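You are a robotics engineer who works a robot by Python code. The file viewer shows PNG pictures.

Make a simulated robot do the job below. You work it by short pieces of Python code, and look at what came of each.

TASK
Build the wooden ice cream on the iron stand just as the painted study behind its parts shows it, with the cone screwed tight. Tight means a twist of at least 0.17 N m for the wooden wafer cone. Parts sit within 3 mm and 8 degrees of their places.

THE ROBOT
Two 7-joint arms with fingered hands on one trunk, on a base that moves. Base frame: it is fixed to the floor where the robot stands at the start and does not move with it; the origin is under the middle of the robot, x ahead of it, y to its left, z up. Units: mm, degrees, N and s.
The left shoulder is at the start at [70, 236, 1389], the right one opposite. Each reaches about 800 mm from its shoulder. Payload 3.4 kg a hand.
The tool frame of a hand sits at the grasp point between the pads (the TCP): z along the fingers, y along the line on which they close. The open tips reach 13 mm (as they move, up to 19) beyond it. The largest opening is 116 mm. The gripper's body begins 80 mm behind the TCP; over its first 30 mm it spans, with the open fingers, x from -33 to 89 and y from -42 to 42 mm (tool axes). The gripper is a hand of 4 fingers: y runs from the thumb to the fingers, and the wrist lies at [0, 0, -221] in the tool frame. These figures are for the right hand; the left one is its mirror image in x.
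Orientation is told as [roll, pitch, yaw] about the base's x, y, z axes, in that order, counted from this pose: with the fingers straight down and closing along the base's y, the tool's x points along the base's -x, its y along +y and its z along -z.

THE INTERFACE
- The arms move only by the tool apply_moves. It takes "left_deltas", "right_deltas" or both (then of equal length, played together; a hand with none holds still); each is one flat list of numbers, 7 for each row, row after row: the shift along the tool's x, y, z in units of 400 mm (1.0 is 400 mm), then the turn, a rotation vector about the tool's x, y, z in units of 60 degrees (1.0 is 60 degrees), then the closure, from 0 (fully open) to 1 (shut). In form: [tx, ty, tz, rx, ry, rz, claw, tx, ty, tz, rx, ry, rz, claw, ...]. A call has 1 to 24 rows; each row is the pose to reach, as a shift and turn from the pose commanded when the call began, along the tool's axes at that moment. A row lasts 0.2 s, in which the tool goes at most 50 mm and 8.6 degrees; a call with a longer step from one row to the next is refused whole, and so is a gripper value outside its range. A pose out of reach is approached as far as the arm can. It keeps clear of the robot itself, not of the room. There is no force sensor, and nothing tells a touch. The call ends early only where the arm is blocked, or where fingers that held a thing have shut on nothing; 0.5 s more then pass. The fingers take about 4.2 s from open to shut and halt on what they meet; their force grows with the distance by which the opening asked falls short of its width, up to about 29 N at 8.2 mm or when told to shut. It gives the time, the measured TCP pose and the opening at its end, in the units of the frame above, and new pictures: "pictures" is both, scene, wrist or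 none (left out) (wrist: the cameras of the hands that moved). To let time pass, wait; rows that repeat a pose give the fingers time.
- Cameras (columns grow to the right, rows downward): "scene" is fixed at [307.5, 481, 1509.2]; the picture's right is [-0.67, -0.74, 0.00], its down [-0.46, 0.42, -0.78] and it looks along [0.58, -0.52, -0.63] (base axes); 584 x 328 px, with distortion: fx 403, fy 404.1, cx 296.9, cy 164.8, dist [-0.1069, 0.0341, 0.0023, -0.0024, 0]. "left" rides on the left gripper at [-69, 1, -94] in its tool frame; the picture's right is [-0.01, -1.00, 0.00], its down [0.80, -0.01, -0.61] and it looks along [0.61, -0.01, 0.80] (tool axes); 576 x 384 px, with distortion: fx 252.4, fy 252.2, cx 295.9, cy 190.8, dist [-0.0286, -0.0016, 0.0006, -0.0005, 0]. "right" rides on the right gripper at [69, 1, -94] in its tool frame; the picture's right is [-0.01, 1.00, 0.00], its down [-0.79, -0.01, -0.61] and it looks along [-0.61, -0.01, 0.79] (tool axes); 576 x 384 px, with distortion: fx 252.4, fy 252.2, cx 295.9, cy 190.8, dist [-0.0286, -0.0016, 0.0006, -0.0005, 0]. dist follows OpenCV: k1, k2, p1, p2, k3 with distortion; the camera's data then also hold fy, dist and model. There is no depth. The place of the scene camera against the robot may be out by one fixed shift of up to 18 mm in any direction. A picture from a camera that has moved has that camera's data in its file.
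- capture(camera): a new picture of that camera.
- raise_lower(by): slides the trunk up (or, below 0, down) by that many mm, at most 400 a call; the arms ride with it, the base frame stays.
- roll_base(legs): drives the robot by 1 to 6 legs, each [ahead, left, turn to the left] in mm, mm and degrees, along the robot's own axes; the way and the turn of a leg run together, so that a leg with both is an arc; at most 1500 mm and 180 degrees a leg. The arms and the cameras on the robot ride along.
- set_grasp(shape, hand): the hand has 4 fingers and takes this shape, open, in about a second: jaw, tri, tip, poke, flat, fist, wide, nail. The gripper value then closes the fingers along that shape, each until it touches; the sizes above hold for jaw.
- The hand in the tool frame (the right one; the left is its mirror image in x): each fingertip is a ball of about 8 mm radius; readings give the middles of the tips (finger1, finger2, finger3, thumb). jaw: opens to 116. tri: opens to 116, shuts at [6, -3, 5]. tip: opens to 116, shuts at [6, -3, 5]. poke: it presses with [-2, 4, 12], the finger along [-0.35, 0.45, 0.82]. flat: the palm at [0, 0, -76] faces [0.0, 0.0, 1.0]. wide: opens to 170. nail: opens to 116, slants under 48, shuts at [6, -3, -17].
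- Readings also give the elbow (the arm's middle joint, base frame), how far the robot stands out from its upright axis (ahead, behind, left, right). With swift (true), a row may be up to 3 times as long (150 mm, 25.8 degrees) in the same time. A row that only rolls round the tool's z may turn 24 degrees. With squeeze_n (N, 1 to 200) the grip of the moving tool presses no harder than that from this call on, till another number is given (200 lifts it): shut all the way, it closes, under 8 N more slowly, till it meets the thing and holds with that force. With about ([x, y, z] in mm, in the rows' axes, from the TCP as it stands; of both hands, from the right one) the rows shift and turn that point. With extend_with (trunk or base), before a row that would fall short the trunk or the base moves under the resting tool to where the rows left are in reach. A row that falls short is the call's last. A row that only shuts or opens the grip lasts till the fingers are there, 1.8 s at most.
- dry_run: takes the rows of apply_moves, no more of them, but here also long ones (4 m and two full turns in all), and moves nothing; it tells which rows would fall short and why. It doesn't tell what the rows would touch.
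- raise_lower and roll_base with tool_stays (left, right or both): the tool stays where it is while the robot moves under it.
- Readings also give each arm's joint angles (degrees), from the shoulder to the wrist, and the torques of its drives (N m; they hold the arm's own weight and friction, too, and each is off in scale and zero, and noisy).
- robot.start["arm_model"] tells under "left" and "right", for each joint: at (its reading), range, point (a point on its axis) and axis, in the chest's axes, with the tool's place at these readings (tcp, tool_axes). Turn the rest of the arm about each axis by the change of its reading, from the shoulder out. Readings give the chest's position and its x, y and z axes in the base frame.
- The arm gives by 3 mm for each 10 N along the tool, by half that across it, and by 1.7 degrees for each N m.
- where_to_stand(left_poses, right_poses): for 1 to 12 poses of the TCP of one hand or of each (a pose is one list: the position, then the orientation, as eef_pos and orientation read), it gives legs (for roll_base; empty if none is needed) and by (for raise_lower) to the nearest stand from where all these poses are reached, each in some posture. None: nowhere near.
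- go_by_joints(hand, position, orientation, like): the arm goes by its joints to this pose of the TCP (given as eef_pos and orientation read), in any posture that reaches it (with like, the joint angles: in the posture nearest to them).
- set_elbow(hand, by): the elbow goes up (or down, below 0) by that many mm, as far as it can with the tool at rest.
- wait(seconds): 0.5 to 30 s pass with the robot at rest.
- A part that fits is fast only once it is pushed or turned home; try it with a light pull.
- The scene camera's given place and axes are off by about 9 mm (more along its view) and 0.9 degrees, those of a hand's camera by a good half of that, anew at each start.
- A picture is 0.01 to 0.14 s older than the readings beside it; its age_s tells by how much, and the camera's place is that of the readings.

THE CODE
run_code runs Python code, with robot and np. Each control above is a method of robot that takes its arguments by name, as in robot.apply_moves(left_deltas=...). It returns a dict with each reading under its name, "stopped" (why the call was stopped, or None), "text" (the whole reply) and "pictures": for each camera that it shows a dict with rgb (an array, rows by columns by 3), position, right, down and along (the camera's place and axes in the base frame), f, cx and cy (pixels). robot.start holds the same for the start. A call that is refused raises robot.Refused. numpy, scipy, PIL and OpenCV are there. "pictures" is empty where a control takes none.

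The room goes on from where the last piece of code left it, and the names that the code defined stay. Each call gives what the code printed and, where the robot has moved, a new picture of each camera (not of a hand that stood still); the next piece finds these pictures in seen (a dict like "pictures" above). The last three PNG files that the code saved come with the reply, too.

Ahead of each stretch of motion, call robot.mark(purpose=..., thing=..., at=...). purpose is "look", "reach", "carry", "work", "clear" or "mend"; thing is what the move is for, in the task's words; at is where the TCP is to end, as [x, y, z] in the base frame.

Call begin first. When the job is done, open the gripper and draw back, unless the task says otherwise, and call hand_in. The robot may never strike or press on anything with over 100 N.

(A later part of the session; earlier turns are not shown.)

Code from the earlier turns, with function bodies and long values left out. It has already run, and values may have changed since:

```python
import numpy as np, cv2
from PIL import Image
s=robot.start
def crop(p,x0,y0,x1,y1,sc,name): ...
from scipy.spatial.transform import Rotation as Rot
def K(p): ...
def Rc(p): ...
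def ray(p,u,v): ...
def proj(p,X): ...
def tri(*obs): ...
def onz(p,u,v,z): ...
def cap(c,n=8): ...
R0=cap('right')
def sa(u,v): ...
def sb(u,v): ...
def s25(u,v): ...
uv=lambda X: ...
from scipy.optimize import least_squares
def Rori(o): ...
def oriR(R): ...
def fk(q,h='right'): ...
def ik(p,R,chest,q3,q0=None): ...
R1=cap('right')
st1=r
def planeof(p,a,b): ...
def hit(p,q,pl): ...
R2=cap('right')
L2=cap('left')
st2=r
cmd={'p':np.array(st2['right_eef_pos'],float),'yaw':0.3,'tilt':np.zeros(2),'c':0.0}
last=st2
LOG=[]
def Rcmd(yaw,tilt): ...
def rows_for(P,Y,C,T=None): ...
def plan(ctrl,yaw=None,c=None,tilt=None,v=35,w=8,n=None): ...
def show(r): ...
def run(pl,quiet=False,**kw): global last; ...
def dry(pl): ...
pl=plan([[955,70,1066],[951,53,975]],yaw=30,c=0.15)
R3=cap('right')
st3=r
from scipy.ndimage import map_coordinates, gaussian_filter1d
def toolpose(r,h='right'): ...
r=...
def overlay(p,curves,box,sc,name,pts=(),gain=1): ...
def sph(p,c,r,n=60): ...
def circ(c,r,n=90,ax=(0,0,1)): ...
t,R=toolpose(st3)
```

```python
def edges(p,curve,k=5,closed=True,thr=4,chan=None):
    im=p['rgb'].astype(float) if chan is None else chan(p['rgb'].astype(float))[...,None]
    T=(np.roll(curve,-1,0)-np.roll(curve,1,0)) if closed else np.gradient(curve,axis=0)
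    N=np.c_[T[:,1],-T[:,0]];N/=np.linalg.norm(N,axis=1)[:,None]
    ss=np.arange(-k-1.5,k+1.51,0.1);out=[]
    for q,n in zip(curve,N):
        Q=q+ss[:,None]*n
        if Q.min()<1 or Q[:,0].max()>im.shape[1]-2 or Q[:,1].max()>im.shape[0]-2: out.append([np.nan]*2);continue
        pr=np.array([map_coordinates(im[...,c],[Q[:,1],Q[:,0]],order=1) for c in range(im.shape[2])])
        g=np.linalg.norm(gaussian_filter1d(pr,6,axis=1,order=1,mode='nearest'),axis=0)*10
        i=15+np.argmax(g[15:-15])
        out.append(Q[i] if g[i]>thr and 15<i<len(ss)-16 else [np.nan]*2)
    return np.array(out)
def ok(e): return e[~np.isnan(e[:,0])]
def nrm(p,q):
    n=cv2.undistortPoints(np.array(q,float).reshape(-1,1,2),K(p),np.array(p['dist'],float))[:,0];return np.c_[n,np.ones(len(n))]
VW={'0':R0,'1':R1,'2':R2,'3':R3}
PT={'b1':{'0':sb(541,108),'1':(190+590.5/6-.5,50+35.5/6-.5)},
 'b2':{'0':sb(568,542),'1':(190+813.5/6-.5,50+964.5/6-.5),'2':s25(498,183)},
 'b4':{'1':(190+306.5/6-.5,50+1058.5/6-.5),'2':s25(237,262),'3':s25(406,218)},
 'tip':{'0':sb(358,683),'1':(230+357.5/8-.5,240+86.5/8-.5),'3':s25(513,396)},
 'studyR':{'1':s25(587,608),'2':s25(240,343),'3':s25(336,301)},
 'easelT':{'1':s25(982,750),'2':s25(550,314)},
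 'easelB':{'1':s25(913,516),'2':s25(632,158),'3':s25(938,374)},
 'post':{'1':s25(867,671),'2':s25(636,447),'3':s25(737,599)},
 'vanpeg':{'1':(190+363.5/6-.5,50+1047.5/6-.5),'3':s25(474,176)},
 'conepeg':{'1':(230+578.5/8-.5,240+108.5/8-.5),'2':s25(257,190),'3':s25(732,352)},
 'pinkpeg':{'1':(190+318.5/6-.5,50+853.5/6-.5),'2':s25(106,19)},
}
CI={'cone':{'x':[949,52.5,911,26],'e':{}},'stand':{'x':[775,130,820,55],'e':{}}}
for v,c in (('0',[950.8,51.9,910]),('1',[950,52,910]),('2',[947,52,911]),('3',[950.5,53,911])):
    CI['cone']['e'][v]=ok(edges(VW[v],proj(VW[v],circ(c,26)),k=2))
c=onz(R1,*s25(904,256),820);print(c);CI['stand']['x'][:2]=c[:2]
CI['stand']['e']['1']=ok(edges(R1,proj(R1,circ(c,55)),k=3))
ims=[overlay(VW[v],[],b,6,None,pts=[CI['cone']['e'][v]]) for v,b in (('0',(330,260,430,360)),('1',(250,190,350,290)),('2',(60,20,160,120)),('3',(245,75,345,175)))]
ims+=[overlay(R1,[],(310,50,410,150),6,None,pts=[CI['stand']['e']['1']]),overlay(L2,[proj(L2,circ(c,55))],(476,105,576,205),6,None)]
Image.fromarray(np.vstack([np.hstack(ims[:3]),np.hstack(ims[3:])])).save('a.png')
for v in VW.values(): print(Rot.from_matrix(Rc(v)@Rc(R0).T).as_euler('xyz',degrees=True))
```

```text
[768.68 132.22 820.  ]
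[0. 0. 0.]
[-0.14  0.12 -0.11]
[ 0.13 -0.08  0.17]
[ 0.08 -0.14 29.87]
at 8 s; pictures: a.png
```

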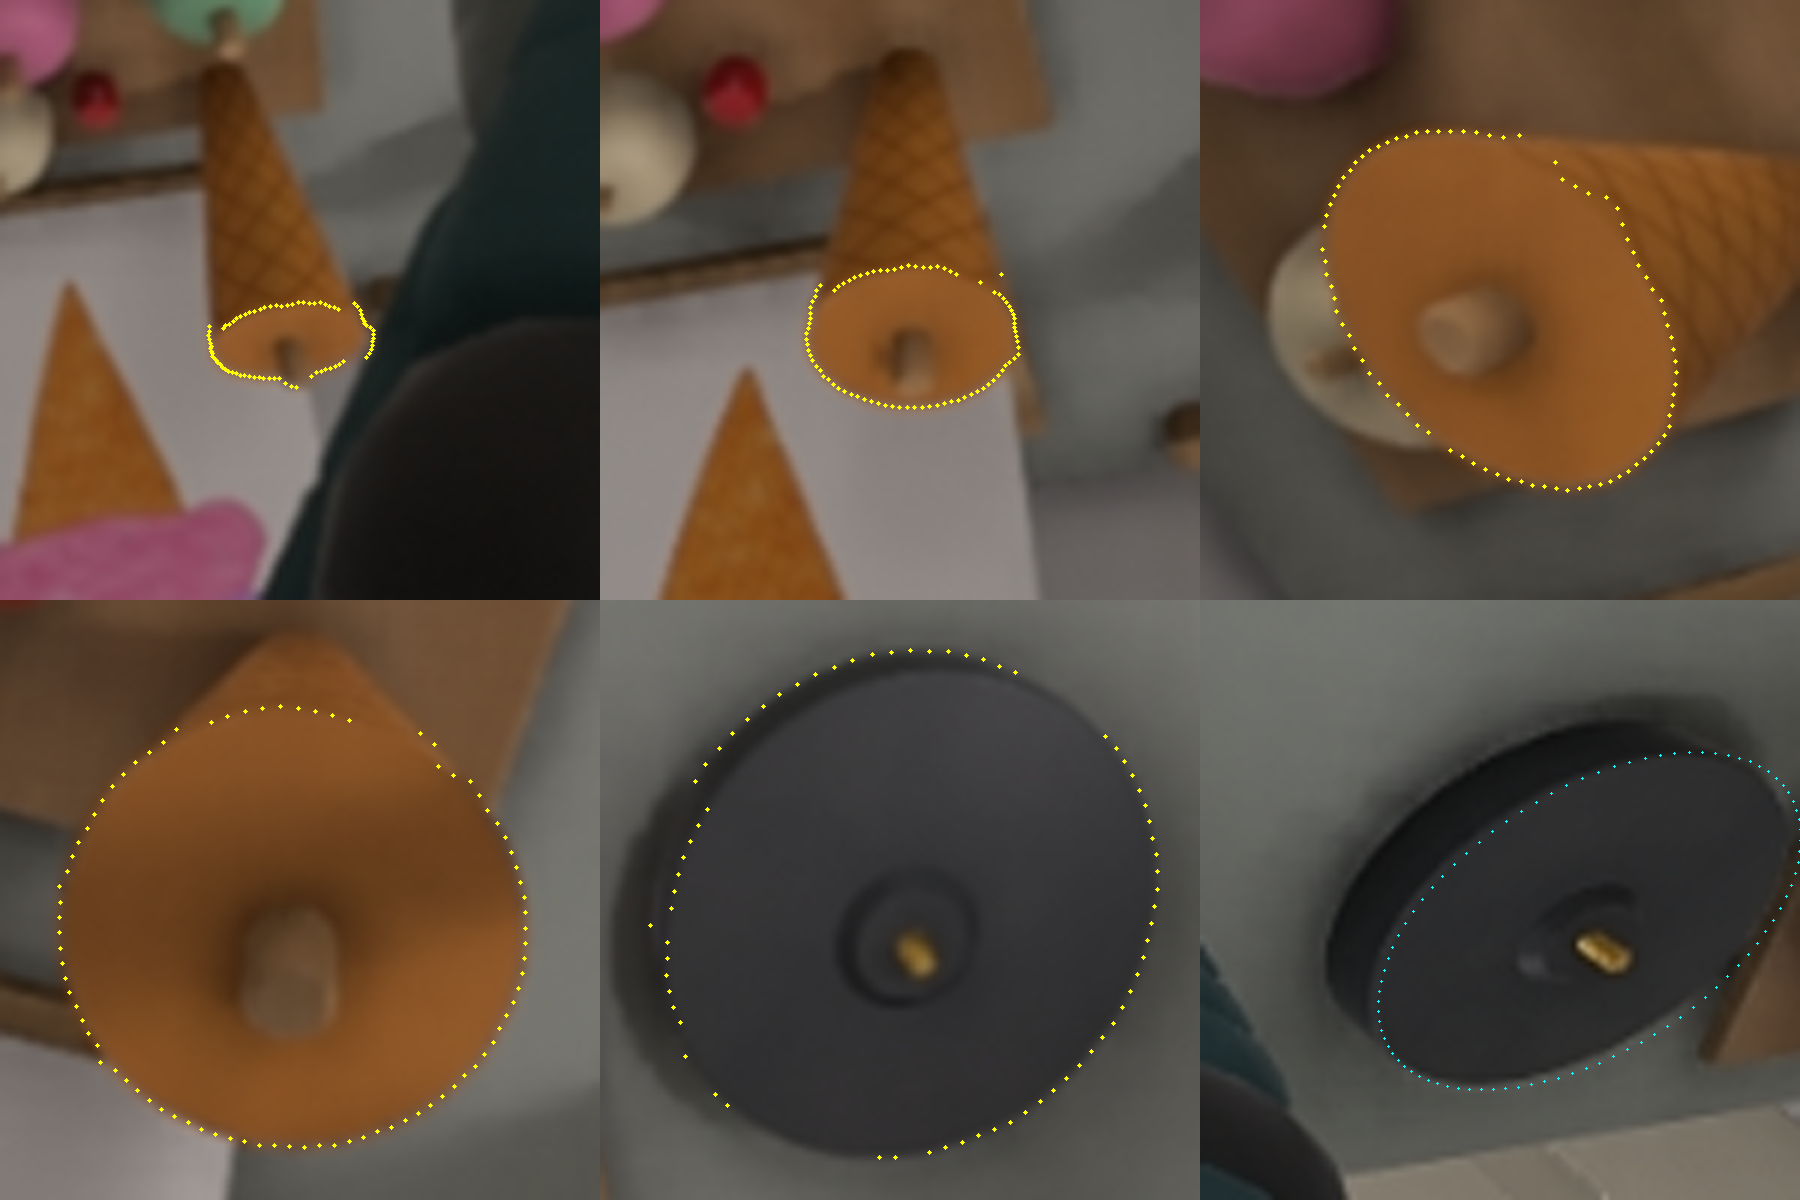

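```python
ST={'0':s,'1':st1,'2':st2,'3':st3}
def nominal():
    ts=[];Rs=[]
    for v in VW:
        t,R=toolpose(ST[v]);ts.append(R.T@(VW[v]['position']-t));Rs.append(R.T@Rc(VW[v]))
    return np.mean(ts,0),Rot.from_matrix(Rs).mean().as_matrix()
def prior(v,tn,Rn):
    t,R=toolpose(ST[v]);R2_=Rc(VW[v])@Rn.T
    Rm=Rot.from_matrix([R,R2_]).mean().as_matrix()
    return (t+VW[v]['position']-Rm@tn)/2,Rm
rv=lambda x:Rot.from_rotvec(np.radians(x)).as_matrix()
FING=[]
CAM={};TP={};XP={}
def BA(verbose=True):
    global HE
    tn,Rn=nominal();vs=list(VW);pr={v:prior(v,tn,Rn) for v in vs}
    pk=[k for k in PT if len(PT[k])>1];ck=list(CI)
    x0=np.r_[np.zeros(6+6*len(vs)),np.ravel([tri(*[(VW[v],*q) for v,q in PT[k].items()])[0] for k in pk]),np.ravel([CI[k]['x'] for k in ck]),0,0,0]
    NP={k:{v:nrm(R0,q)[0] for v,q in PT[k].items()} for k in pk};NC={k:{v:nrm(R0,e) for v,e in CI[k]['e'].items()} for k in ck}
    def f(x,rep=False):
        tc=tn+x[:3];Rk=rv(x[3:6])@Rn;res=[x[:3]/2.5,x[3:6]/0.4];cams={};tp={};info={}
        for i,v in enumerate(vs):
            d=x[6+6*i:12+6*i];t=pr[v][0]+d[:3];R=rv(d[3:])@pr[v][1]
            res.append(d/(np.array([2,2,.5,.09,.09,.2]) if v in('0','1') else np.array([.4,.4,.4,.08,.08,.08])))
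            cams[v]=(t+R@tc,R@Rk);tp[v]=(t,R)
        o=6+6*len(vs)
        for k in pk:
            X=x[o:o+3];o+=3;info[k]=[X,{}]
            for v,n in NP[k].items():
                c=cams[v][1].T@(X-cams[v][0]);e=(c[:2]/c[2]-n[:2])*252;res.append(e/.45);info[k][1][v]=round(float(np.linalg.norm(e)),1)
        for k in ck:
            X=x[o:o+4];o+=4;info[k]=[X,{}];res.append((X-np.array(CI[k]['x']))/20)
            for v,n in NC[k].items():
                t,R=cams[v];d=n@R.T;lam=(X[2]-t[2])/d[:,2];Q=t+d*lam[:,None]
                e=(np.linalg.norm(Q[:,:2]-X[:2],axis=1)-X[3])*252/lam
                e2=np.sign(e)*np.sqrt(2*.3**2*(np.sqrt(1+(e/.3)**2)-1))
                res.append(e2/.3*min(1,np.sqrt(10/len(e))));info[k][1][v]=round(float(np.median(np.abs(e))),2)
        g=x[o:o+3];res.append(g/np.array([.5,.7,.7]))
        for c,n in FING:
            cc=np.array(c,float)+[0,np.sign(c[1])*g[1],g[2]];d=n@Rk.T;d/=np.linalg.norm(d,axis=1)[:,None]
            res.append((np.linalg.norm(np.cross(d,cc-tc),axis=1)-8-g[0])/.4*np.sqrt(2/len(d)))
        if rep:return tc,Rk,cams,tp,info,g
        return np.concatenate(res)
    so=least_squares(f,x0,loss='soft_l1',f_scale=2)
    sd=np.sqrt(np.diag(np.linalg.inv(so.jac.T@so.jac)))
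    tc,Rk,cams,tp,info,g=f(so.x,True);HE=(tc,Rk)
    print('HE',tc,so.x[3:6],'sd',sd[:6],'g',g,'cost',round(so.cost,1))
    for i,v in enumerate(vs):
        q=dict(VW[v]);q['position']=cams[v][0];q['right'],q['down'],q['along']=cams[v][1].T;CAM[v]=q;TP[v]=tp[v]
        if verbose:print(v,tp[v][0],oriR(tp[v][1]),'d',so.x[6+6*i:12+6*i])
    for k,(X,e) in info.items():
        XP[k]=X.copy()
        if k in CI:CI[k]['x']=list(X)
        if verbose or k in CI:print(k,X,e)
def arc(p,c,r,n=90,k=2,sel=None,**kw):
    X=circ(c,r,n);q=proj(p,X);e=edges(p,q,k,**kw)
    if sel is not None: e=e[sel(X,q)]
    return ok(e)
def far(p,c,r,m=0): return lambda X,q: np.einsum('ij,ij->i',(X-c)[:,:2]/r,(X-p['position'])[:,:2])>m
c=np.array([770,132,820.]);CI['stand']['e']['1']=arc(R1,c,55,k=4,sel=far(R1,c,55,5))
CI['stand']['e']['3']=arc(R3,c,55,k=5,sel=lambda X,q:(q[:,0]>900))
del CI['stand']['e']['3']
ims=[]
for v,yy in (('2',66),('3',56.9)):
    t,R=toolpose(ST[v]);E=[]
    for c in ([19,yy,5],[-19,yy,5],[-19,-yy,5],[19,-yy,5]):
        q=sph(VW[v],t+R@np.array(c),8);m=q.mean(0);dd=(q-m)/np.linalg.norm(q-m,axis=1)[:,None]
        e=ok(edges(VW[v],q,4)[dd@np.array([-np.sign(c[1])*.8,-.6])>.45]);E.append(e);FING.append((c,nrm(R0,e)))
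BA()
```

```text
HE [ 71.23   1.69 -95.35] [ 0.06 -0.06 -0.23] sd [0.57 0.45 1.07 0.15 0.12 0.13] g [0.04 0.51 0.07] cost 53.1
0 [ 510.57 -110.58 1065.55] [-0.08  0.13 -0.03] d [ 0.12 -0.28  0.11  0.02 -0.   -0.08]
1 [ 728.31   44.73 1065.86] [-0.14  0.31  0.07] d [-0.21 -1.48 -0.46  0.03  0.06  0.07]
2 [ 967.57  225.51 1067.34] [-0.07  0.08  0.35] d [ 0.32  0.03  0.1  -0.08 -0.07  0.07]
3 [947.63  53.17 976.38] [-0.02  0.09 29.94] d [-0.31  0.04  0.1   0.02  0.04 -0.04]
b1 [711.87  34.89 804.89] {'0': 0.3, '1': 0.2}
b2 [972.34  98.27 807.02] {'0': 0.6, '1': 0.4, '2': 0.1}
b4 [1013.98  -65.76  803.96] {'1': 0.6, '2': 0.5, '3': 0.1}
tip [1052.01    0.91  835.33] {'0': 0.2, '1': 0.1, '3': 0.1}
studyR [1062.98  -84.43  807.42] {'1': 0.4, '2': 0.2, '3': 0.4}
easelT [970.14 170.62 986.39] {'1': 0.7, '2': 0.3}
easelB [961.33 170.17 806.21] {'1': 0.9, '2': 0.4, '3': 0.6}
post [1133.24  156.98  818.4 ] {'1': 0.4, '2': 0.2, '3': 0.3}
vanpeg [968.92 -35.56 845.99] {'1': 0.1, '3': 0.1}
conepeg [948.55  52.74 924.99] {'1': 0.5, '2': 0.5, '3': 0.3}
pinkpeg [895.2  -38.34 849.06] {'1': 0.3, '2': 0.2}
cone [948.34  52.85 913.11  26.17] {'0': 0.19, '1': 0.14, '2': 0.23, '3': 0.13}
stand [770.46 132.38 820.7   55.45] {'1': 0.08}
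at 8 s; pictures: none, as the robot has not moved
```

```python
def view(name,r=None):
    VW[name]=cap('right');ST[name]=r or last
    tn,Rn=nominal();t,R=prior(name,tn,Rn);q=dict(VW[name]);q['position']=t+R@HE[0];q['right'],q['down'],q['along']=(R@HE[1]).T;CAM[name]=q;TP[name]=(t,R)
    print('view',name,t,oriR(R),'minus cmd',t-cmd['p']);return q
r=run(plan([[948.6,51.9,906]],yaw=55,c=0.5,n=7))
p=view('4')
overlay(p,[proj(p,circ(XP['cone'][:3],26.1)),proj(p,circ([*XP['cone'][:2],805],8))],(0,0,576,384),2.5,'a.png',gain=1.3)
```

```text
t 9.5 stopped None | pos [949.2, 52.9, 905.3] [0.2, 0.1, 54.9] cmd [948.6  51.9 906. ] 55.0 w 53.7
  q [27.5, 33.4, -37.6, 75.1, 42.4, -82.9, -124.0] tau [13.79, 3.0, 2.94, 1.93, 0.15, 0.07, -0.01] elbow v -188 chest [463.3, 335.4, 1389.0]
  tips [[19.2, 35.1, 5.4], [-19.7, 35.3, 4.7], [-18.9, -33.9, 5.2], [19.6, -35.2, 3.6]]
  NOTE ["right joints allow a turn about the tool's z of: [300.0, -50.0]"]
view 4 [948.93  52.52 905.81] [ 0.24  0.14 54.9 ] minus cmd [ 0.33  0.62 -0.19]
at 10 s; pictures: scene, right, a.png
```

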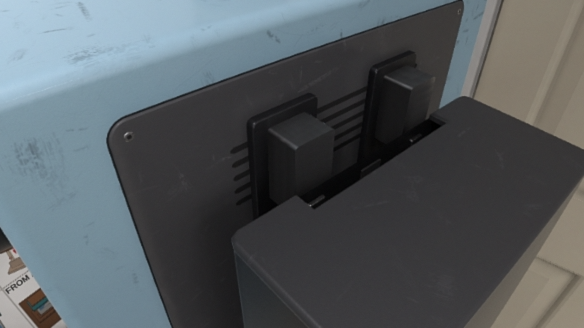

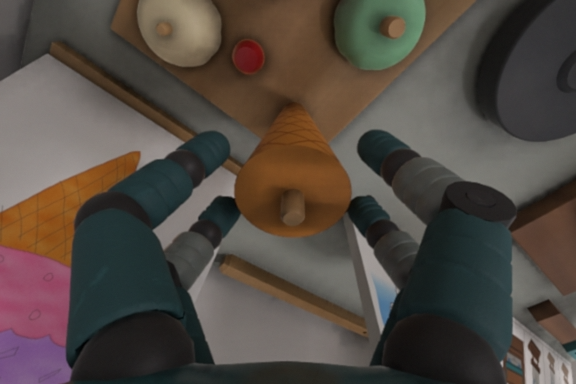

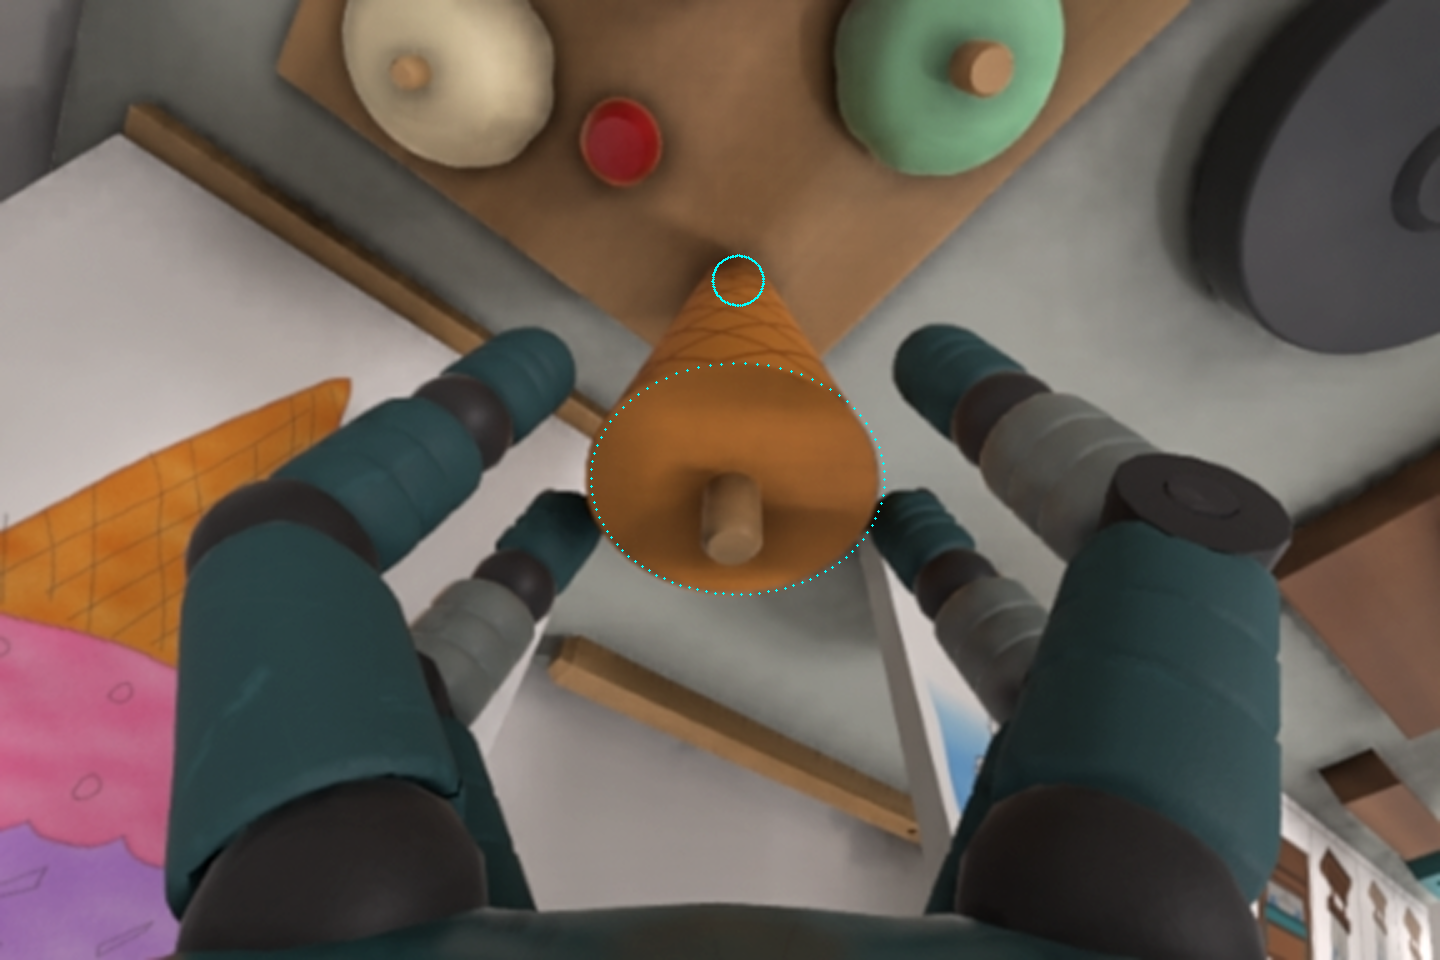

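```python
PT['b4']['4']=s25(276,71);PT['tip']['4']=s25(352,377);PT['studyR']['4']=s25(121,134);PT['post']['4']=s25(549,672);PT['vanpeg']['4']=s25(406,73);PT['conepeg']['4']=s25(732,545)
PT['greenpeg']={'1':(190+593.5/6-.5,50+774.5/6-.5),'4':s25(989,68)}
PT['hole']={'2':s25(1045,351),'4':s25(912,831)}
CI['cone']['e']['4']=arc(CAM['4'],XP['cone'][:3],26.1,k=3)
c=XP['stand'][:3];CI['stand']['e']['4']=arc(CAM['4'],c,55.4,n=180,k=4,sel=lambda X,q:(q[:,0]>525)&(q[:,1]>100))
CI['stand']['e']['3']=arc(CAM['3'],c,55.4,n=180,k=3,sel=lambda X,q:(q[:,0]>490))
BA()
t,R=TP['4'];print('cone in tool',R.T@(XP['cone'][:3]-t))
def hold(c,n=1): return ([cmd['p']]*n,[cmd['yaw']]*n,[c]*n,None)
if np.linalg.norm((R.T@(XP['cone'][:3]-t))[:2])<1.3:
    r=run(hold(1.0),squeeze_n=16)
    p=view('5')
    overlay(p,[proj(CAM['4'],circ(XP['cone'][:3],26.1)),proj(CAM['4'],circ([*XP['cone'][:2],805],8))],(180,60,420,280),5,'a.png',gain=1.3)
```

```text
HE [ 71.17   2.1  -95.22] [ 0.24 -0.1  -0.2 ] sd [0.53 0.37 1.02 0.11 0.09 0.12] g [0.04 0.45 0.04] cost 80.1
0 [ 510.77 -110.39 1065.47] [-0.08  0.12 -0.02] d [ 0.2  -0.08  0.15  0.03 -0.01 -0.07]
1 [ 728.83   45.08 1065.65] [-0.15  0.34  0.04] d [ 0.2  -1.13 -0.55  0.02  0.1   0.05]
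2 [ 967.76  225.63 1067.18] [-0.02  0.05  0.36] d [ 0.4   0.15  0.07 -0.03 -0.09  0.08]
3 [947.99  52.99 976.21] [-0.04  0.14 29.97] d [-0.05 -0.2   0.05 -0.02  0.08 -0.01]
4 [948.58  52.61 905.91] [ 0.19  0.08 54.88] d [-0.35  0.09  0.09  0.02 -0.07 -0.03]
b1 [712.49  34.55 804.26] {'0': 0.3, '1': 0.2}
b2 [972.96  97.79 806.45] {'0': 0.7, '1': 0.4, '2': 0.1}
b4 [1015.    -66.54  804.07] {'1': 0.3, '2': 0.9, '3': 0.3, '4': 0.4}
tip [1052.37    0.6   835.14] {'0': 0.3, '1': 0.2, '3': 0.2, '4': 0.2}
studyR [1063.12  -84.33  807.69] {'1': 0.7, '2': 0.3, '3': 0.8, '4': 0.4}
easelT [970.69 170.55 985.74] {'1': 0.7, '2': 0.3}
easelB [961.99 169.78 805.39] {'1': 0.9, '2': 0.5, '3': 0.6}
post [1136.51  156.4   814.53] {'1': 0.5, '2': 0.3, '3': 1.4, '4': 1.2}
vanpeg [970.26 -36.52 845.05] {'1': 0.0, '3': 0.7, '4': 0.4}
conepeg [948.83  52.83 925.58] {'1': 0.1, '2': 0.7, '3': 1.0, '4': 0.5}
pinkpeg [895.62 -38.66 849.05] {'1': 0.3, '2': 0.2}
greenpeg [870.78  33.2  849.9 ] {'1': 0.1, '4': 0.0}
hole [1063.52  408.04  818.66] {'2': 0.1, '4': 0.2}
cone [948.79  52.58 912.8   26.21] {'0': 0.2, '1': 0.16, '2': 0.22, '3': 0.12, '4': 0.19}
stand [769.97 131.15 823.56  54.91] {'1': 0.08, '4': 0.06, '3': 0.05}
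cone in tool [-0.08 -0.17 -6.89]
t 11.4 stopped None | pos [949.0, 52.7, 905.0] [0.2, 0.1, 54.9] cmd [948.6  51.9 906. ] 55.0 w 30.2
  q [27.4, 33.4, -37.6, 75.1, 42.4, -82.8, -123.9] tau [14.87, 3.53, 3.03, 1.65, 0.21, -0.03, 0.02] elbow v -188 chest [463.2, 335.3, 1389.0]
  tips [[19.2, 22.4, 4.0], [-19.5, 22.2, 4.0], [-18.6, -21.7, 4.7], [19.5, -22.2, 4.3]]
  NOTE ["right joints allow a turn about the tool's z of: [300.0, -50.0]"]
view 5 [948.75  52.38 905.39] [ 0.22  0.12 54.88] minus cmd [ 0.15  0.48 -0.61]
at 11 s; pictures: scene, right, a.png
```

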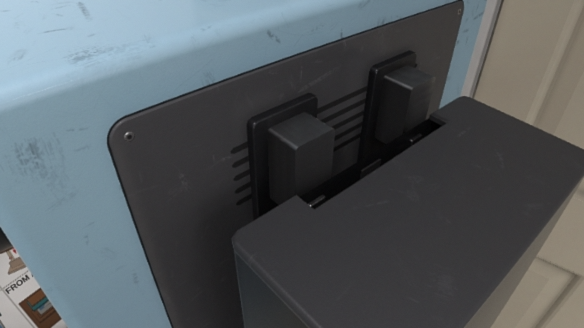

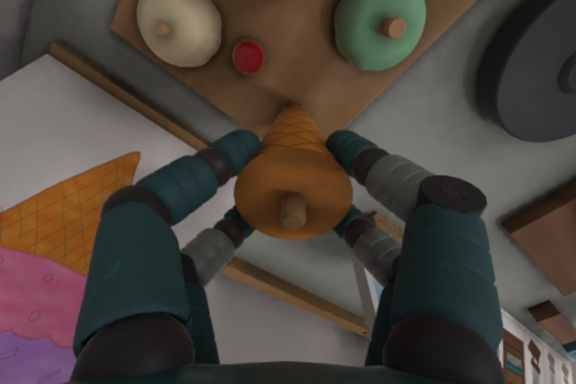

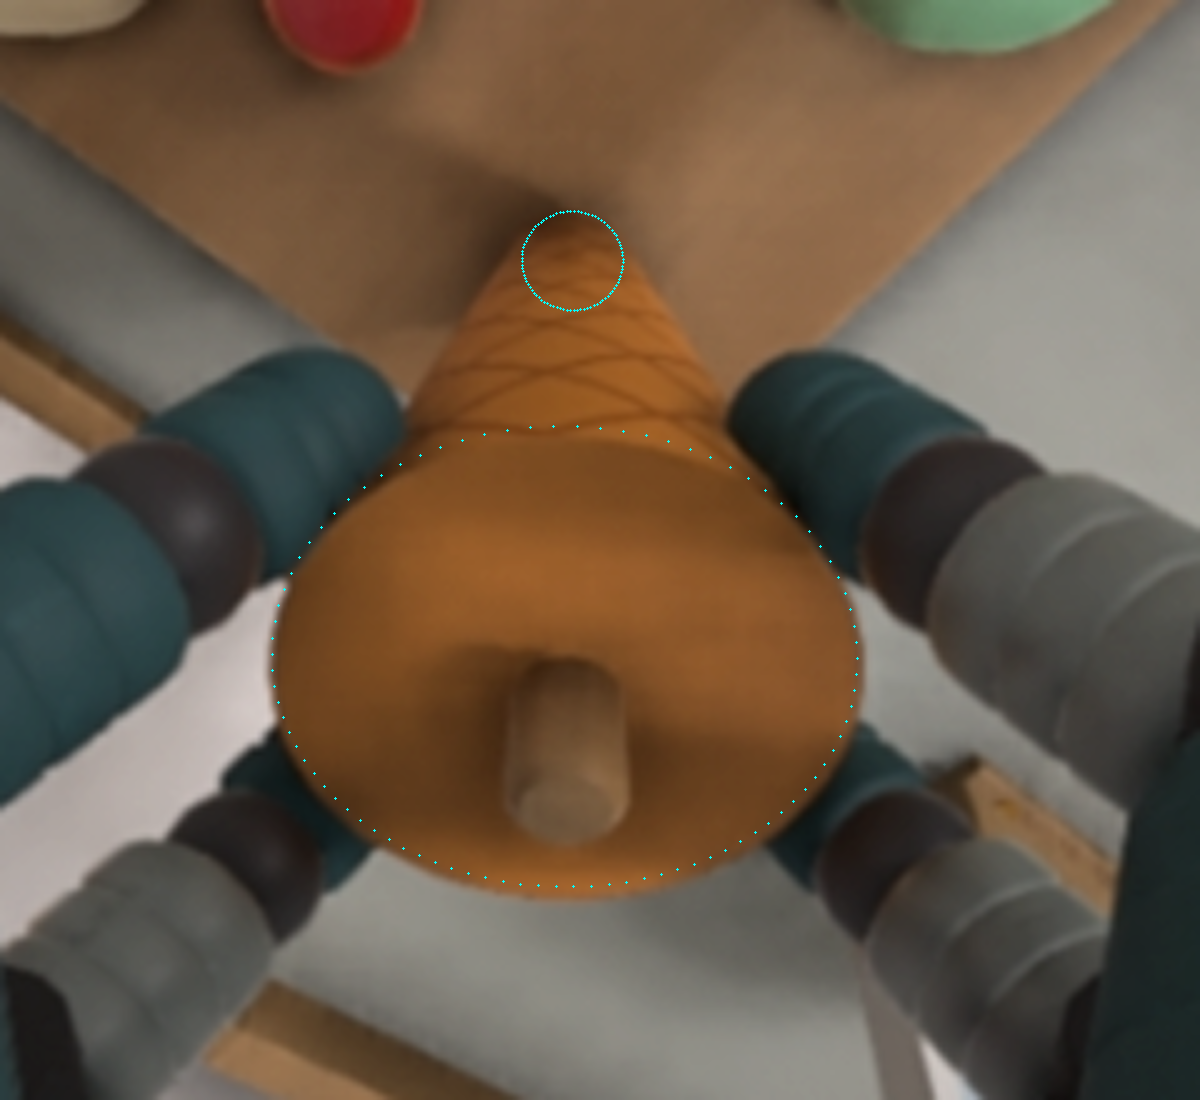

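```python
for y in (105,120,135):
    pl=plan([[948.6,52,985],[940,56,985],[800,118,975],[770,130.6,965]],yaw=y,v=32);print(y,len(pl[0]));dry(pl)
print(pl[0])
for q3 in (-30,-40,-50):
  for z in (965,935):
    q,e,el=ik(np.array([770,131,z]),Rori([0,0,105]),np.array([463,335,1389]),q3);print(q,e,uv(el))
```

```text
105 10
every row is in reach
right fingertips at the last pose, as now bent (base frame): [[754.0, 107.0, 961.0], [745.0, 144.0, 961.0], [787.0, 155.0, 960.0], [797.0, 118.0, 961.0]]
120 10
every row is in reach
right fingertips at the last pose, as now bent (base frame): [[761.0, 104.0, 961.0], [742.0, 137.0, 961.0], [780.0, 159.0, 960.0], [799.0, 126.0, 961.0]]
135 13
every row is in reach
right fingertips at the last pose, as now bent (base frame): [[769.0, 102.0, 961.0], [742.0, 129.0, 961.0], [773.0, 160.0, 960.0], [800.0, 133.0, 961.0]]
[[948.57  51.92 912.99]
 [948.12  52.14 927.04]
 [944.85  53.64 947.82]
 [932.57  59.14 965.94]
 [913.04  67.82 974.04]
 [892.17  77.07 976.65]
 [871.13  86.37 976.93]
 [850.11  95.65 976.  ]
 [829.11 104.89 974.29]
 [808.16 114.08 971.96]
 [788.95 122.46 969.17]
 [776.24 127.95 966.7 ]
 [770.   130.6  965.  ]]
[  -3.82   40.42  -30.    125.43   32.19  -97.6  -151.21] 2.88778532790776e-13 [ 509.37 -191.64 1170.38]
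[  -6.08   37.62  -30.    120.63   28.34  -93.66 -154.23] 4.438007052616819e-13 [ 502.71 -178.9  1162.28]
[   4.37   48.79  -40.    125.43   38.71  -92.18 -143.58] 6.683110371025416e-13 [ 528.73 -224.19 1197.28]
[   1.71   45.94  -40.    120.63   34.81  -88.79 -146.33] 1.9152651563029544e-13 [ 522.6  -212.56 1186.38]
[  13.08   54.22  -50.    125.44   43.12  -87.57 -138.27] 1.2661253494864774e-13 [ 545.98 -244.18 1220.22]
[  10.08   51.48  -50.    120.63   39.34  -84.47 -140.61] 7.36421554261766e-13 [ 541.04 -234.02 1207.75]
at 11 s; pictures: scene
```

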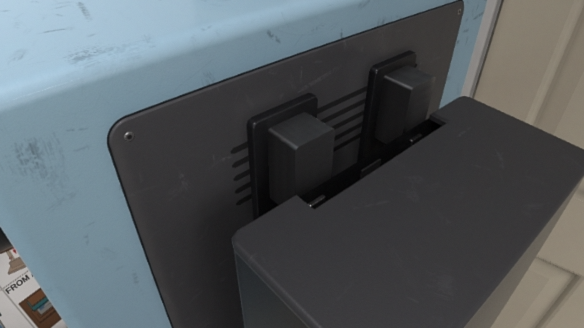

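```python
robot.mark(purpose="carry",thing="wooden wafer cone",at=[770,131,940])
r=run(plan([[948.6,52,985],[940,56,985],[800,118,975],[770,130.6,963]],yaw=115,v=32))
p=view('6');L6=cap('left')
crop(p,200,40,400,260,5,'a.png');overlay(L6,[],(476,105,576,205),10,'b.png',gain=1.5)
```

```text
t 13.9 stopped None | pos [772.8, 131.1, 963.1] [-0.1, -0.1, 114.8] cmd [770.  130.6 963. ] 115.0 w 30.2
  q [11.3, 54.2, -48.3, 125.7, 42.6, -87.4, -148.7] tau [7.63, 4.16, 2.44, 1.91, 0.25, 0.15, -0.04] elbow v -241 chest [460.9, 334.1, 1389.0]
  tips [[19.3, 20.2, 4.1], [-19.5, 22.2, 4.0], [-18.6, -21.7, 4.7], [19.5, -22.2, 4.3]]
  NOTE ["right joints allow a turn about the tool's z of: [260.0, -30.0]"]
view 6 [772.14 131.4  963.07] [ -0.09  -0.16 114.81] minus cmd [2.14 0.8  0.07]
at 14 s; pictures: scene, right, a.png, b.png
```

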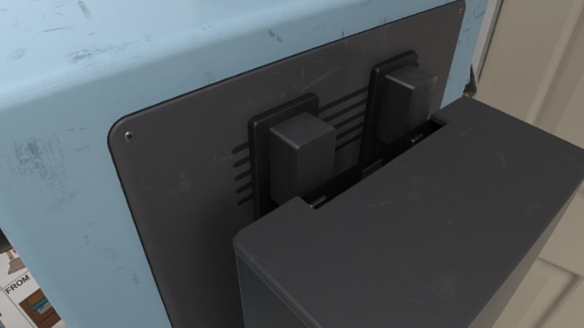

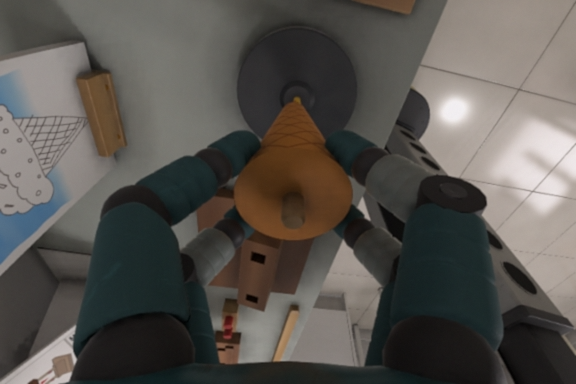

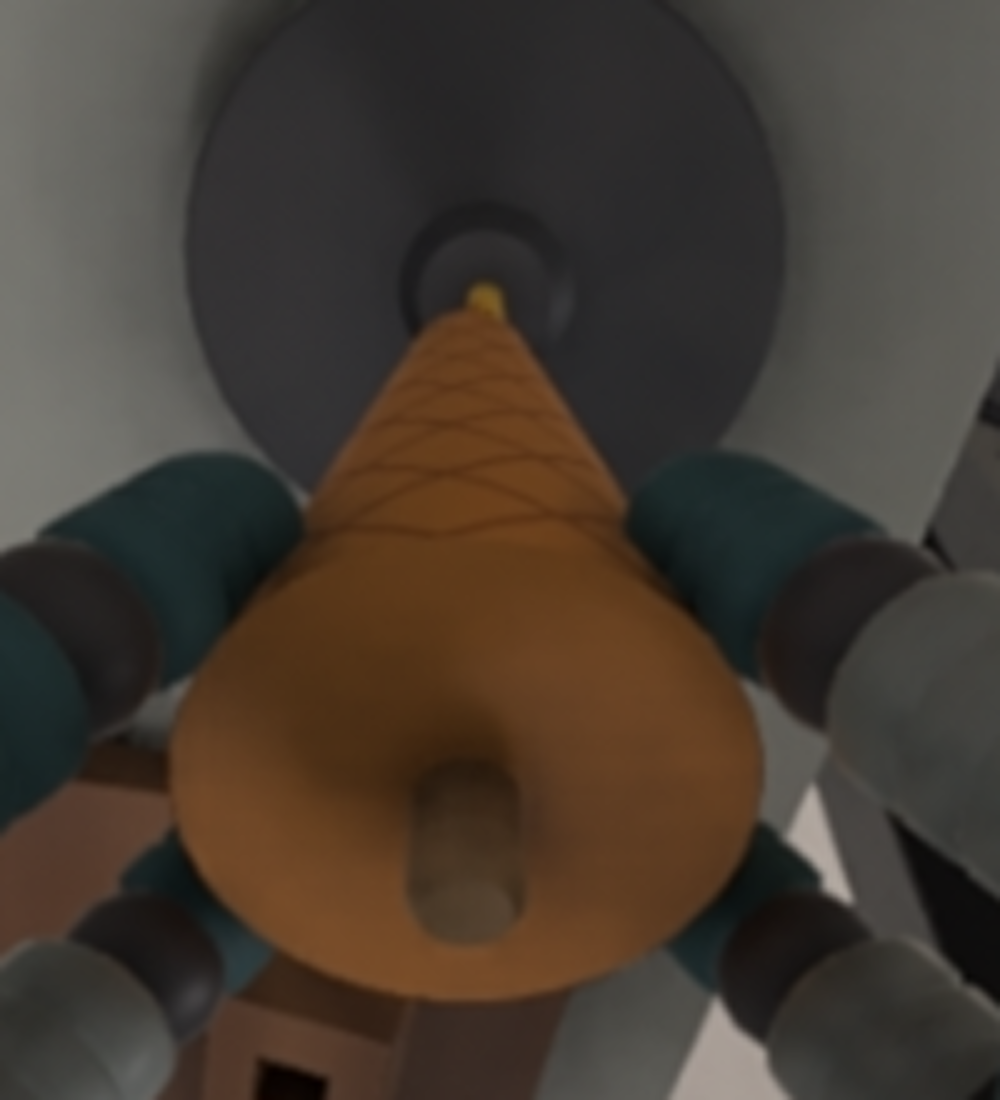

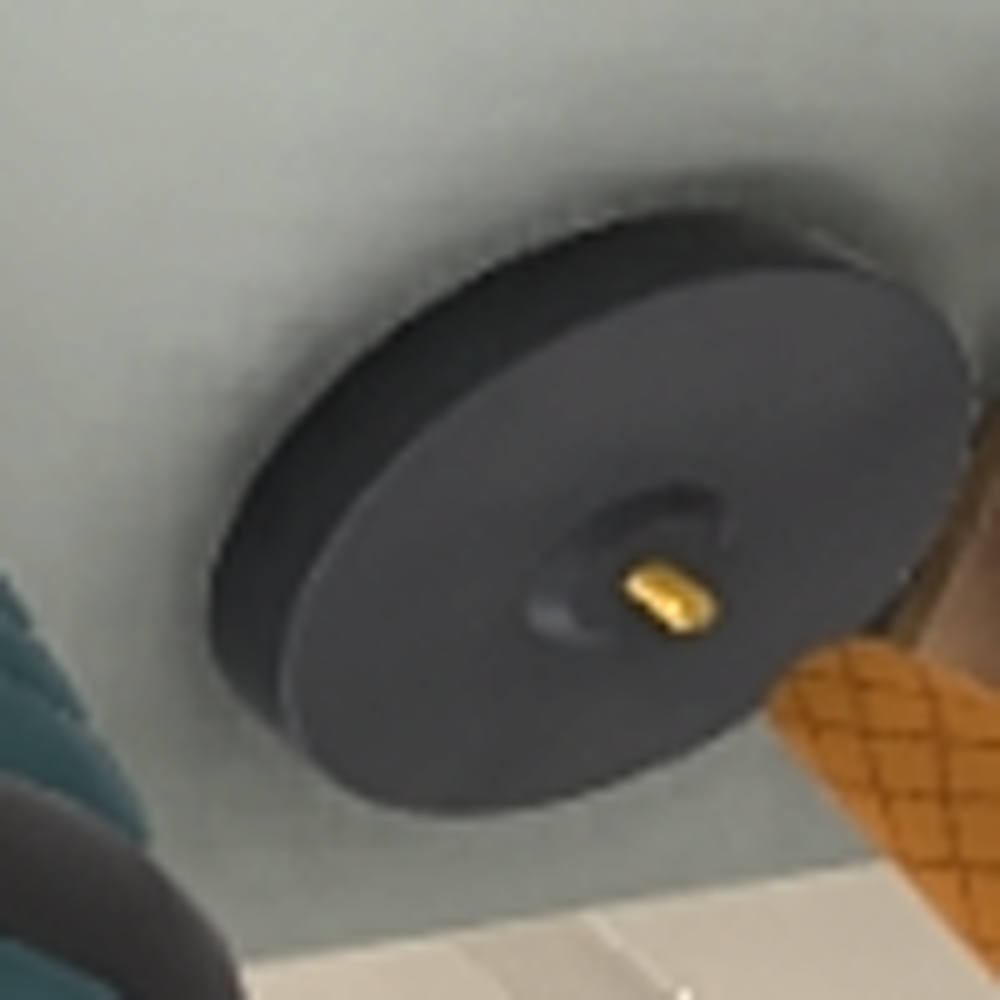

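```python
c=XP['stand'][:3]
CI['stand']['e']['6']=arc(CAM['6'],c,55,n=180,k=3,sel=lambda X,q:far(CAM['6'],c,55,5)(X,q)&(q[:,1]<126))
cb=np.array([c[0],c[1],801.]);near=lambda p,c,r,m:(lambda X,q:~far(p,c,r,m)(X,q))
CI['standb']={'x':[*cb,55],'e':{v:arc(CAM[v],cb,55,n=180,k=3,sel=near(CAM[v],cb,55,-8)) for v in('1','3','4','6')}}
cs=np.array([c[0],c[1],831.])
CI['boss']={'x':[*cs,14],'e':{'1':arc(CAM['1'],cs,13.5,k=1.5,thr=1.5),'6':arc(CAM['6'],cs,13.5,k=2,thr=1.5,sel=lambda X,q:(q[:,1]<100)&(q[:,0]<305))}}
PT['easelB']['6']=(85,41.5)
BA()
XP_=XP
ims=[overlay(CAM[v],[proj(CAM[v],circ(XP[k][:3],XP[k][3])) for k in('stand','standb','boss')],b,6,None,pts=[CI[k]['e'].get(v,[]) for k in('stand','standb','boss')],gain=2) for v,b in(('6',(225,15,375,165)),('1',(290,30,440,180)))]
Image.fromarray(np.hstack(ims)).save('a.png')
crop(CAM['6'],0,0,200,200,5,'b.png')
```

```text
HE [ 70.86   2.1  -95.13] [ 0.22 -0.02 -0.18] sd [0.43 0.35 0.92 0.1  0.09 0.11] g [0.02 0.32 0.02] cost 143.0
0 [ 511.2  -110.17 1065.47] [-0.07  0.1  -0.01] d [ 0.64  0.22  0.23  0.04 -0.04 -0.06]
1 [ 729.21   45.17 1065.56] [-0.16  0.34  0.04] d [ 0.59 -0.95 -0.57  0.02  0.1   0.04]
2 [ 967.89  225.56 1067.04] [-0.03  0.03  0.36] d [ 0.53  0.16  0.01 -0.03 -0.11  0.08]
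3 [948.04  52.98 976.23] [ 0.01  0.2  29.94] d [-0.03 -0.14  0.14 -0.    0.16 -0.04]
4 [948.62  52.62 905.69] [ 0.18  0.06 54.83] d [-0.37  0.15 -0.05  0.03 -0.09 -0.07]
5 [948.77  52.26 905.39] [ 0.22  0.13 54.88] d [-0.  0. -0. -0.  0.  0.]
6 [772.02 131.26 963.15] [ -0.11  -0.13 114.88] d [-0.12 -0.14  0.07 -0.02 -0.03  0.07]
b1 [712.68  34.74 804.26] {'0': 0.3, '1': 0.2}
b2 [972.92  97.84 806.2 ] {'0': 0.7, '1': 0.4, '2': 0.1}
b4 [1014.86  -66.54  803.64] {'1': 0.3, '2': 0.9, '3': 0.5, '4': 0.5}
tip [1052.07    0.59  834.96] {'0': 0.2, '1': 0.1, '3': 0.2, '4': 0.2}
studyR [1063.02  -84.41  807.16] {'1': 0.6, '2': 0.2, '3': 0.7, '4': 0.4}
easelT [970.93 170.49 985.32] {'1': 0.6, '2': 0.3}
easelB [962.09 169.47 804.19] {'1': 1.3, '2': 0.5, '3': 0.3, '6': 0.7}
post [1136.71  156.3   813.77] {'1': 0.5, '2': 0.3, '3': 1.4, '4': 1.1}
vanpeg [970.06 -36.37 845.  ] {'1': 0.1, '3': 0.7, '4': 0.4}
conepeg [948.9   52.91 925.31] {'1': 0.1, '2': 0.7, '3': 0.9, '4': 0.5}
pinkpeg [895.59 -38.46 848.89] {'1': 0.3, '2': 0.2}
greenpeg [870.89  33.37 849.74] {'1': 0.1, '4': 0.0}
hole [1064.02  408.32  817.77] {'2': 0.2, '4': 0.2}
cone [948.86  52.66 912.51  26.18] {'0': 0.2, '1': 0.15, '2': 0.22, '3': 0.14, '4': 0.2}
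stand [770.46 131.44 823.46  54.65] {'1': 0.13, '4': 0.05, '3': 0.12, '6': 0.15}
standb [770.84 132.79 797.34  54.41] {'1': 0.17, '3': 0.5, '4': 0.45, '6': 0.78}
boss [769.76 130.95 835.03  13.27] {'1': 0.29, '6': 0.15}
at 14 s; pictures: a.png, b.png
```

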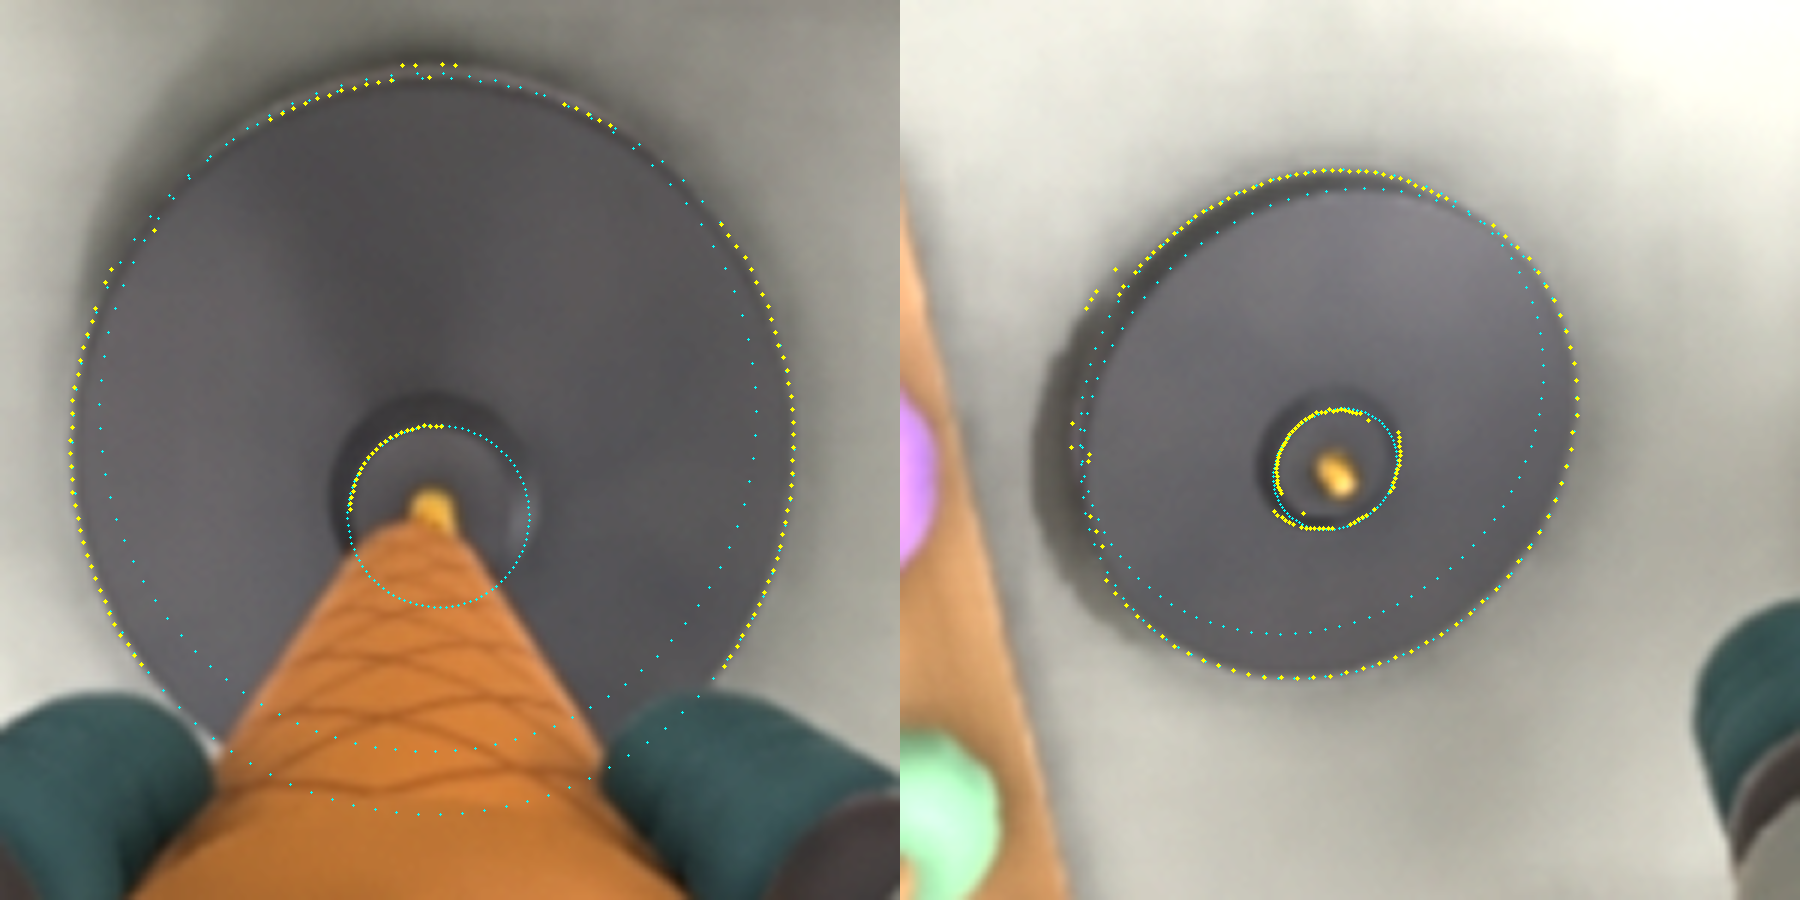

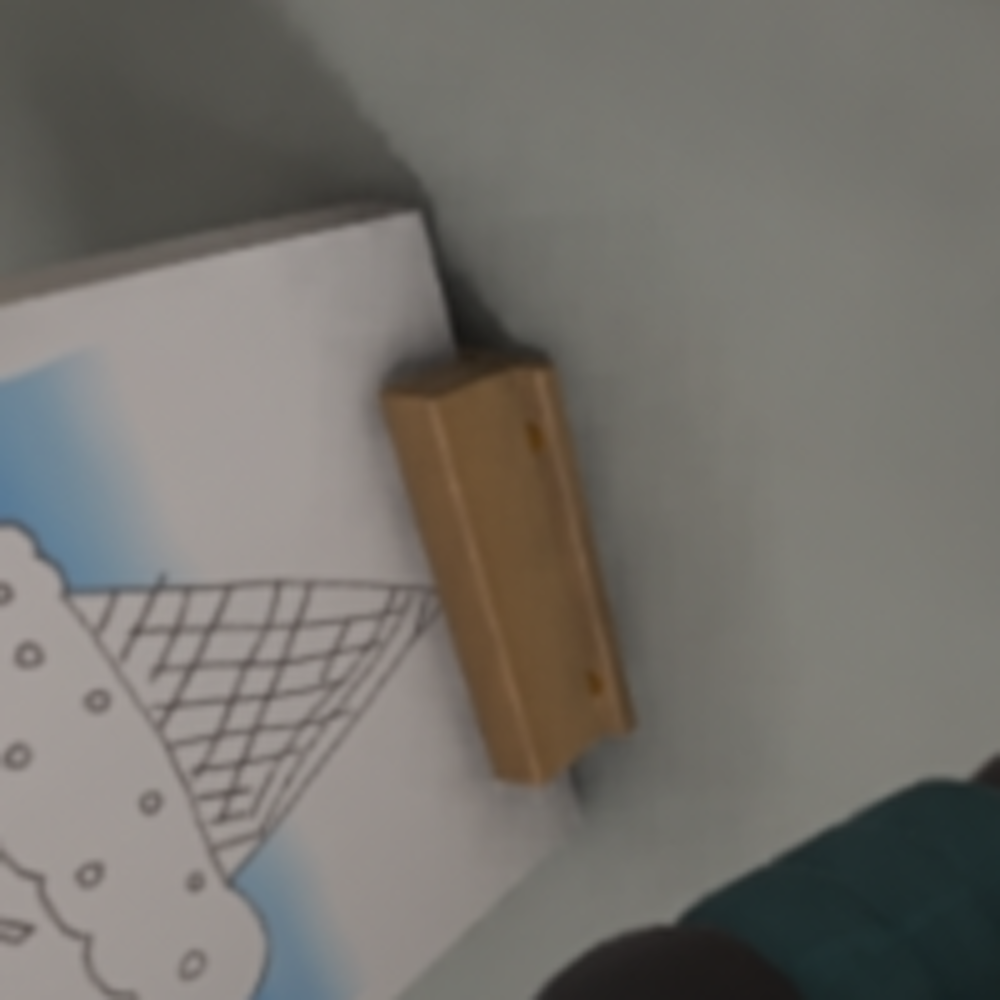

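```python
del CI['standb'],CI['boss']
PT['easelB']['6']=(83.6,41.6);del PT['easelB']['1'];del PT['post']
CI['stand']['e']['6']=arc(CAM['6'],XP['stand'][:3],54.65,n=180,k=1.2,thr=2,sel=lambda X,q:(q[:,1]<126))
BA(False)
from scipy.spatial import ConvexHull
DIRS=np.c_[np.cos(np.linspace(0,2*np.pi,1440,endpoint=False)),np.sin(np.linspace(0,2*np.pi,1440,endpoint=False))]
def sdist(Pp,E):
    h=ConvexHull(Pp).equations;return (E@h[:,:2].T+h[:,2]).max(1)
def outline(Pp,step=1.5):
    H=Pp[ConvexHull(Pp).vertices];H=np.vstack([H,H[:1]]);l=np.r_[0,np.cumsum(np.linalg.norm(np.diff(H,axis=0),axis=1))]
    t=np.arange(0,l[-1],step);return np.c_[np.interp(t,l,H[:,0]),np.interp(t,l,H[:,1])]
def lathe(o,ax,prof,n=60):
    ax=np.array(ax,float)/np.linalg.norm(ax);return np.vstack([circ(np.array(o)+ax*z,r,n,ax) for z,r in prof])
A0=XP['cone'][:3];prof=[(0,26.15),(-108,8.3)]
EC={}
for v in('1','2','3','4'):
    q=outline(proj(CAM[v],lathe(A0,(0,0,1),prof)));EC[v]=ok(edges(CAM[v],q,2.5,thr=4))
so=least_squares(lambda x:np.concatenate([sdist(proj(CAM[v],lathe(A0,(0,0,1),[(0,26.15),(-x[2],26.15),(-x[0],x[1])])),EC[v]) for v in EC]),[108,8.3,2],loss='soft_l1',f_scale=.3)
print(so.x,np.median(abs(so.fun)));CP=[(0,26.15),(-so.x[2],26.15),(-so.x[0],so.x[1])]
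p=CAM['6'];t,R=TP['6']
x0=np.r_[t+R@[0,0,-8.7],0,0]
q=outline(proj(p,lathe(x0[:3],(0,0,1),CP)));e=ok(edges(p,q,2.5));e=e[(e[:,1]<138)|(e[:,1]>175)]
so=least_squares(lambda x:sdist(proj(p,lathe(x[:3],(x[3],x[4],100),CP)),e),x0,loss='soft_l1',f_scale=.3)
ax=np.array([*so.x[3:],100]);ax/=np.linalg.norm(ax);tip=so.x[:3]+ax*CP[-1][0]
print('top',so.x[:3],'tip',tip,'tool',R.T@(so.x[:3]-t),R.T@(tip-t),np.median(abs(so.fun)),'stand',XP['stand'],'tcp',t)
ims=[overlay(p,[outline(proj(p,lathe(so.x[:3],ax,CP)))],(220,90,370,240),6,None,pts=[e],gain=1.5),overlay(CAM['2'],[outline(proj(CAM['2'],lathe(A0,(0,0,1),CP)))],(50,0,200,150),6,None,pts=[EC['2']],gain=1.5)]
Image.fromarray(np.hstack(ims)).save('a.png')
# left camera: fit its pose on the stand
def modcam(p,x):
    q=dict(p);q['position']=p['position']+x[:3];q['right'],q['down'],q['along']=(rv(x[3:6])@Rc(p)).T;return q
SP=[(0,54.8),(-22,54.8)];SC=XP['stand'][:3].copy()
def fitleft(L,x=np.zeros(6),ks=(5,2)):
    for k in ks:
        q=outline(proj(modcam(L,x),lathe(SC,(0,0,1),SP)));e=ok(edges(L,q,k));e=e[~((e[:,0]>545)&(e[:,1]>155))&(e[:,0]<572)]
        x=least_squares(lambda x:np.r_[sdist(proj(modcam(L,x),lathe(SC,(0,0,1),SP)),e),x[:3]/10,x[3:]/1.5],x,loss='soft_l1',f_scale=.3).x
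    return modcam(L,x),x,e
Lc,xl,e=fitleft(L6);print(xl)
overlay(Lc,[outline(proj(Lc,lathe(SC,(0,0,1),SP))),outline(proj(Lc,lathe(so.x[:3],ax,CP))),outline(proj(Lc,lathe(SC,(0,0,1),[(8,3),(20,3)])),.7),proj(Lc,circ(SC+[0,0,8],13,40))],(476,105,576,205),10,'b.png',pts=[e],gain=1.5)
cone6=(so.x[:3].copy(),ax.copy(),tip.copy())
```

```text
HE [ 70.87   1.81 -94.88] [ 0.13 -0.09 -0.22] sd [0.43 0.36 0.92 0.1  0.09 0.11] g [ 0.02  0.23 -0.  ] cost 72.4
cone [949.11  52.78 912.37  26.19] {'0': 0.2, '1': 0.14, '2': 0.23, '3': 0.15, '4': 0.19}
stand [770.22 131.77 823.44  54.68] {'1': 0.11, '4': 0.05, '3': 0.08, '6': 0.09}
[104.39   9.18   0.15] 0.1669737163695757
top [772.05 131.42 971.86] tip [773.02 131.37 867.48] tool [-0.11 -0.07 -8.74] [ 0.64 -0.76 95.64] 0.12955620506380683 stand [770.22 131.77 823.44  54.68] tcp [772.03 131.33 963.12]
[ 3.55  7.42  4.27 -0.7   0.05  0.19]
at 14 s; pictures: a.png, b.png
```

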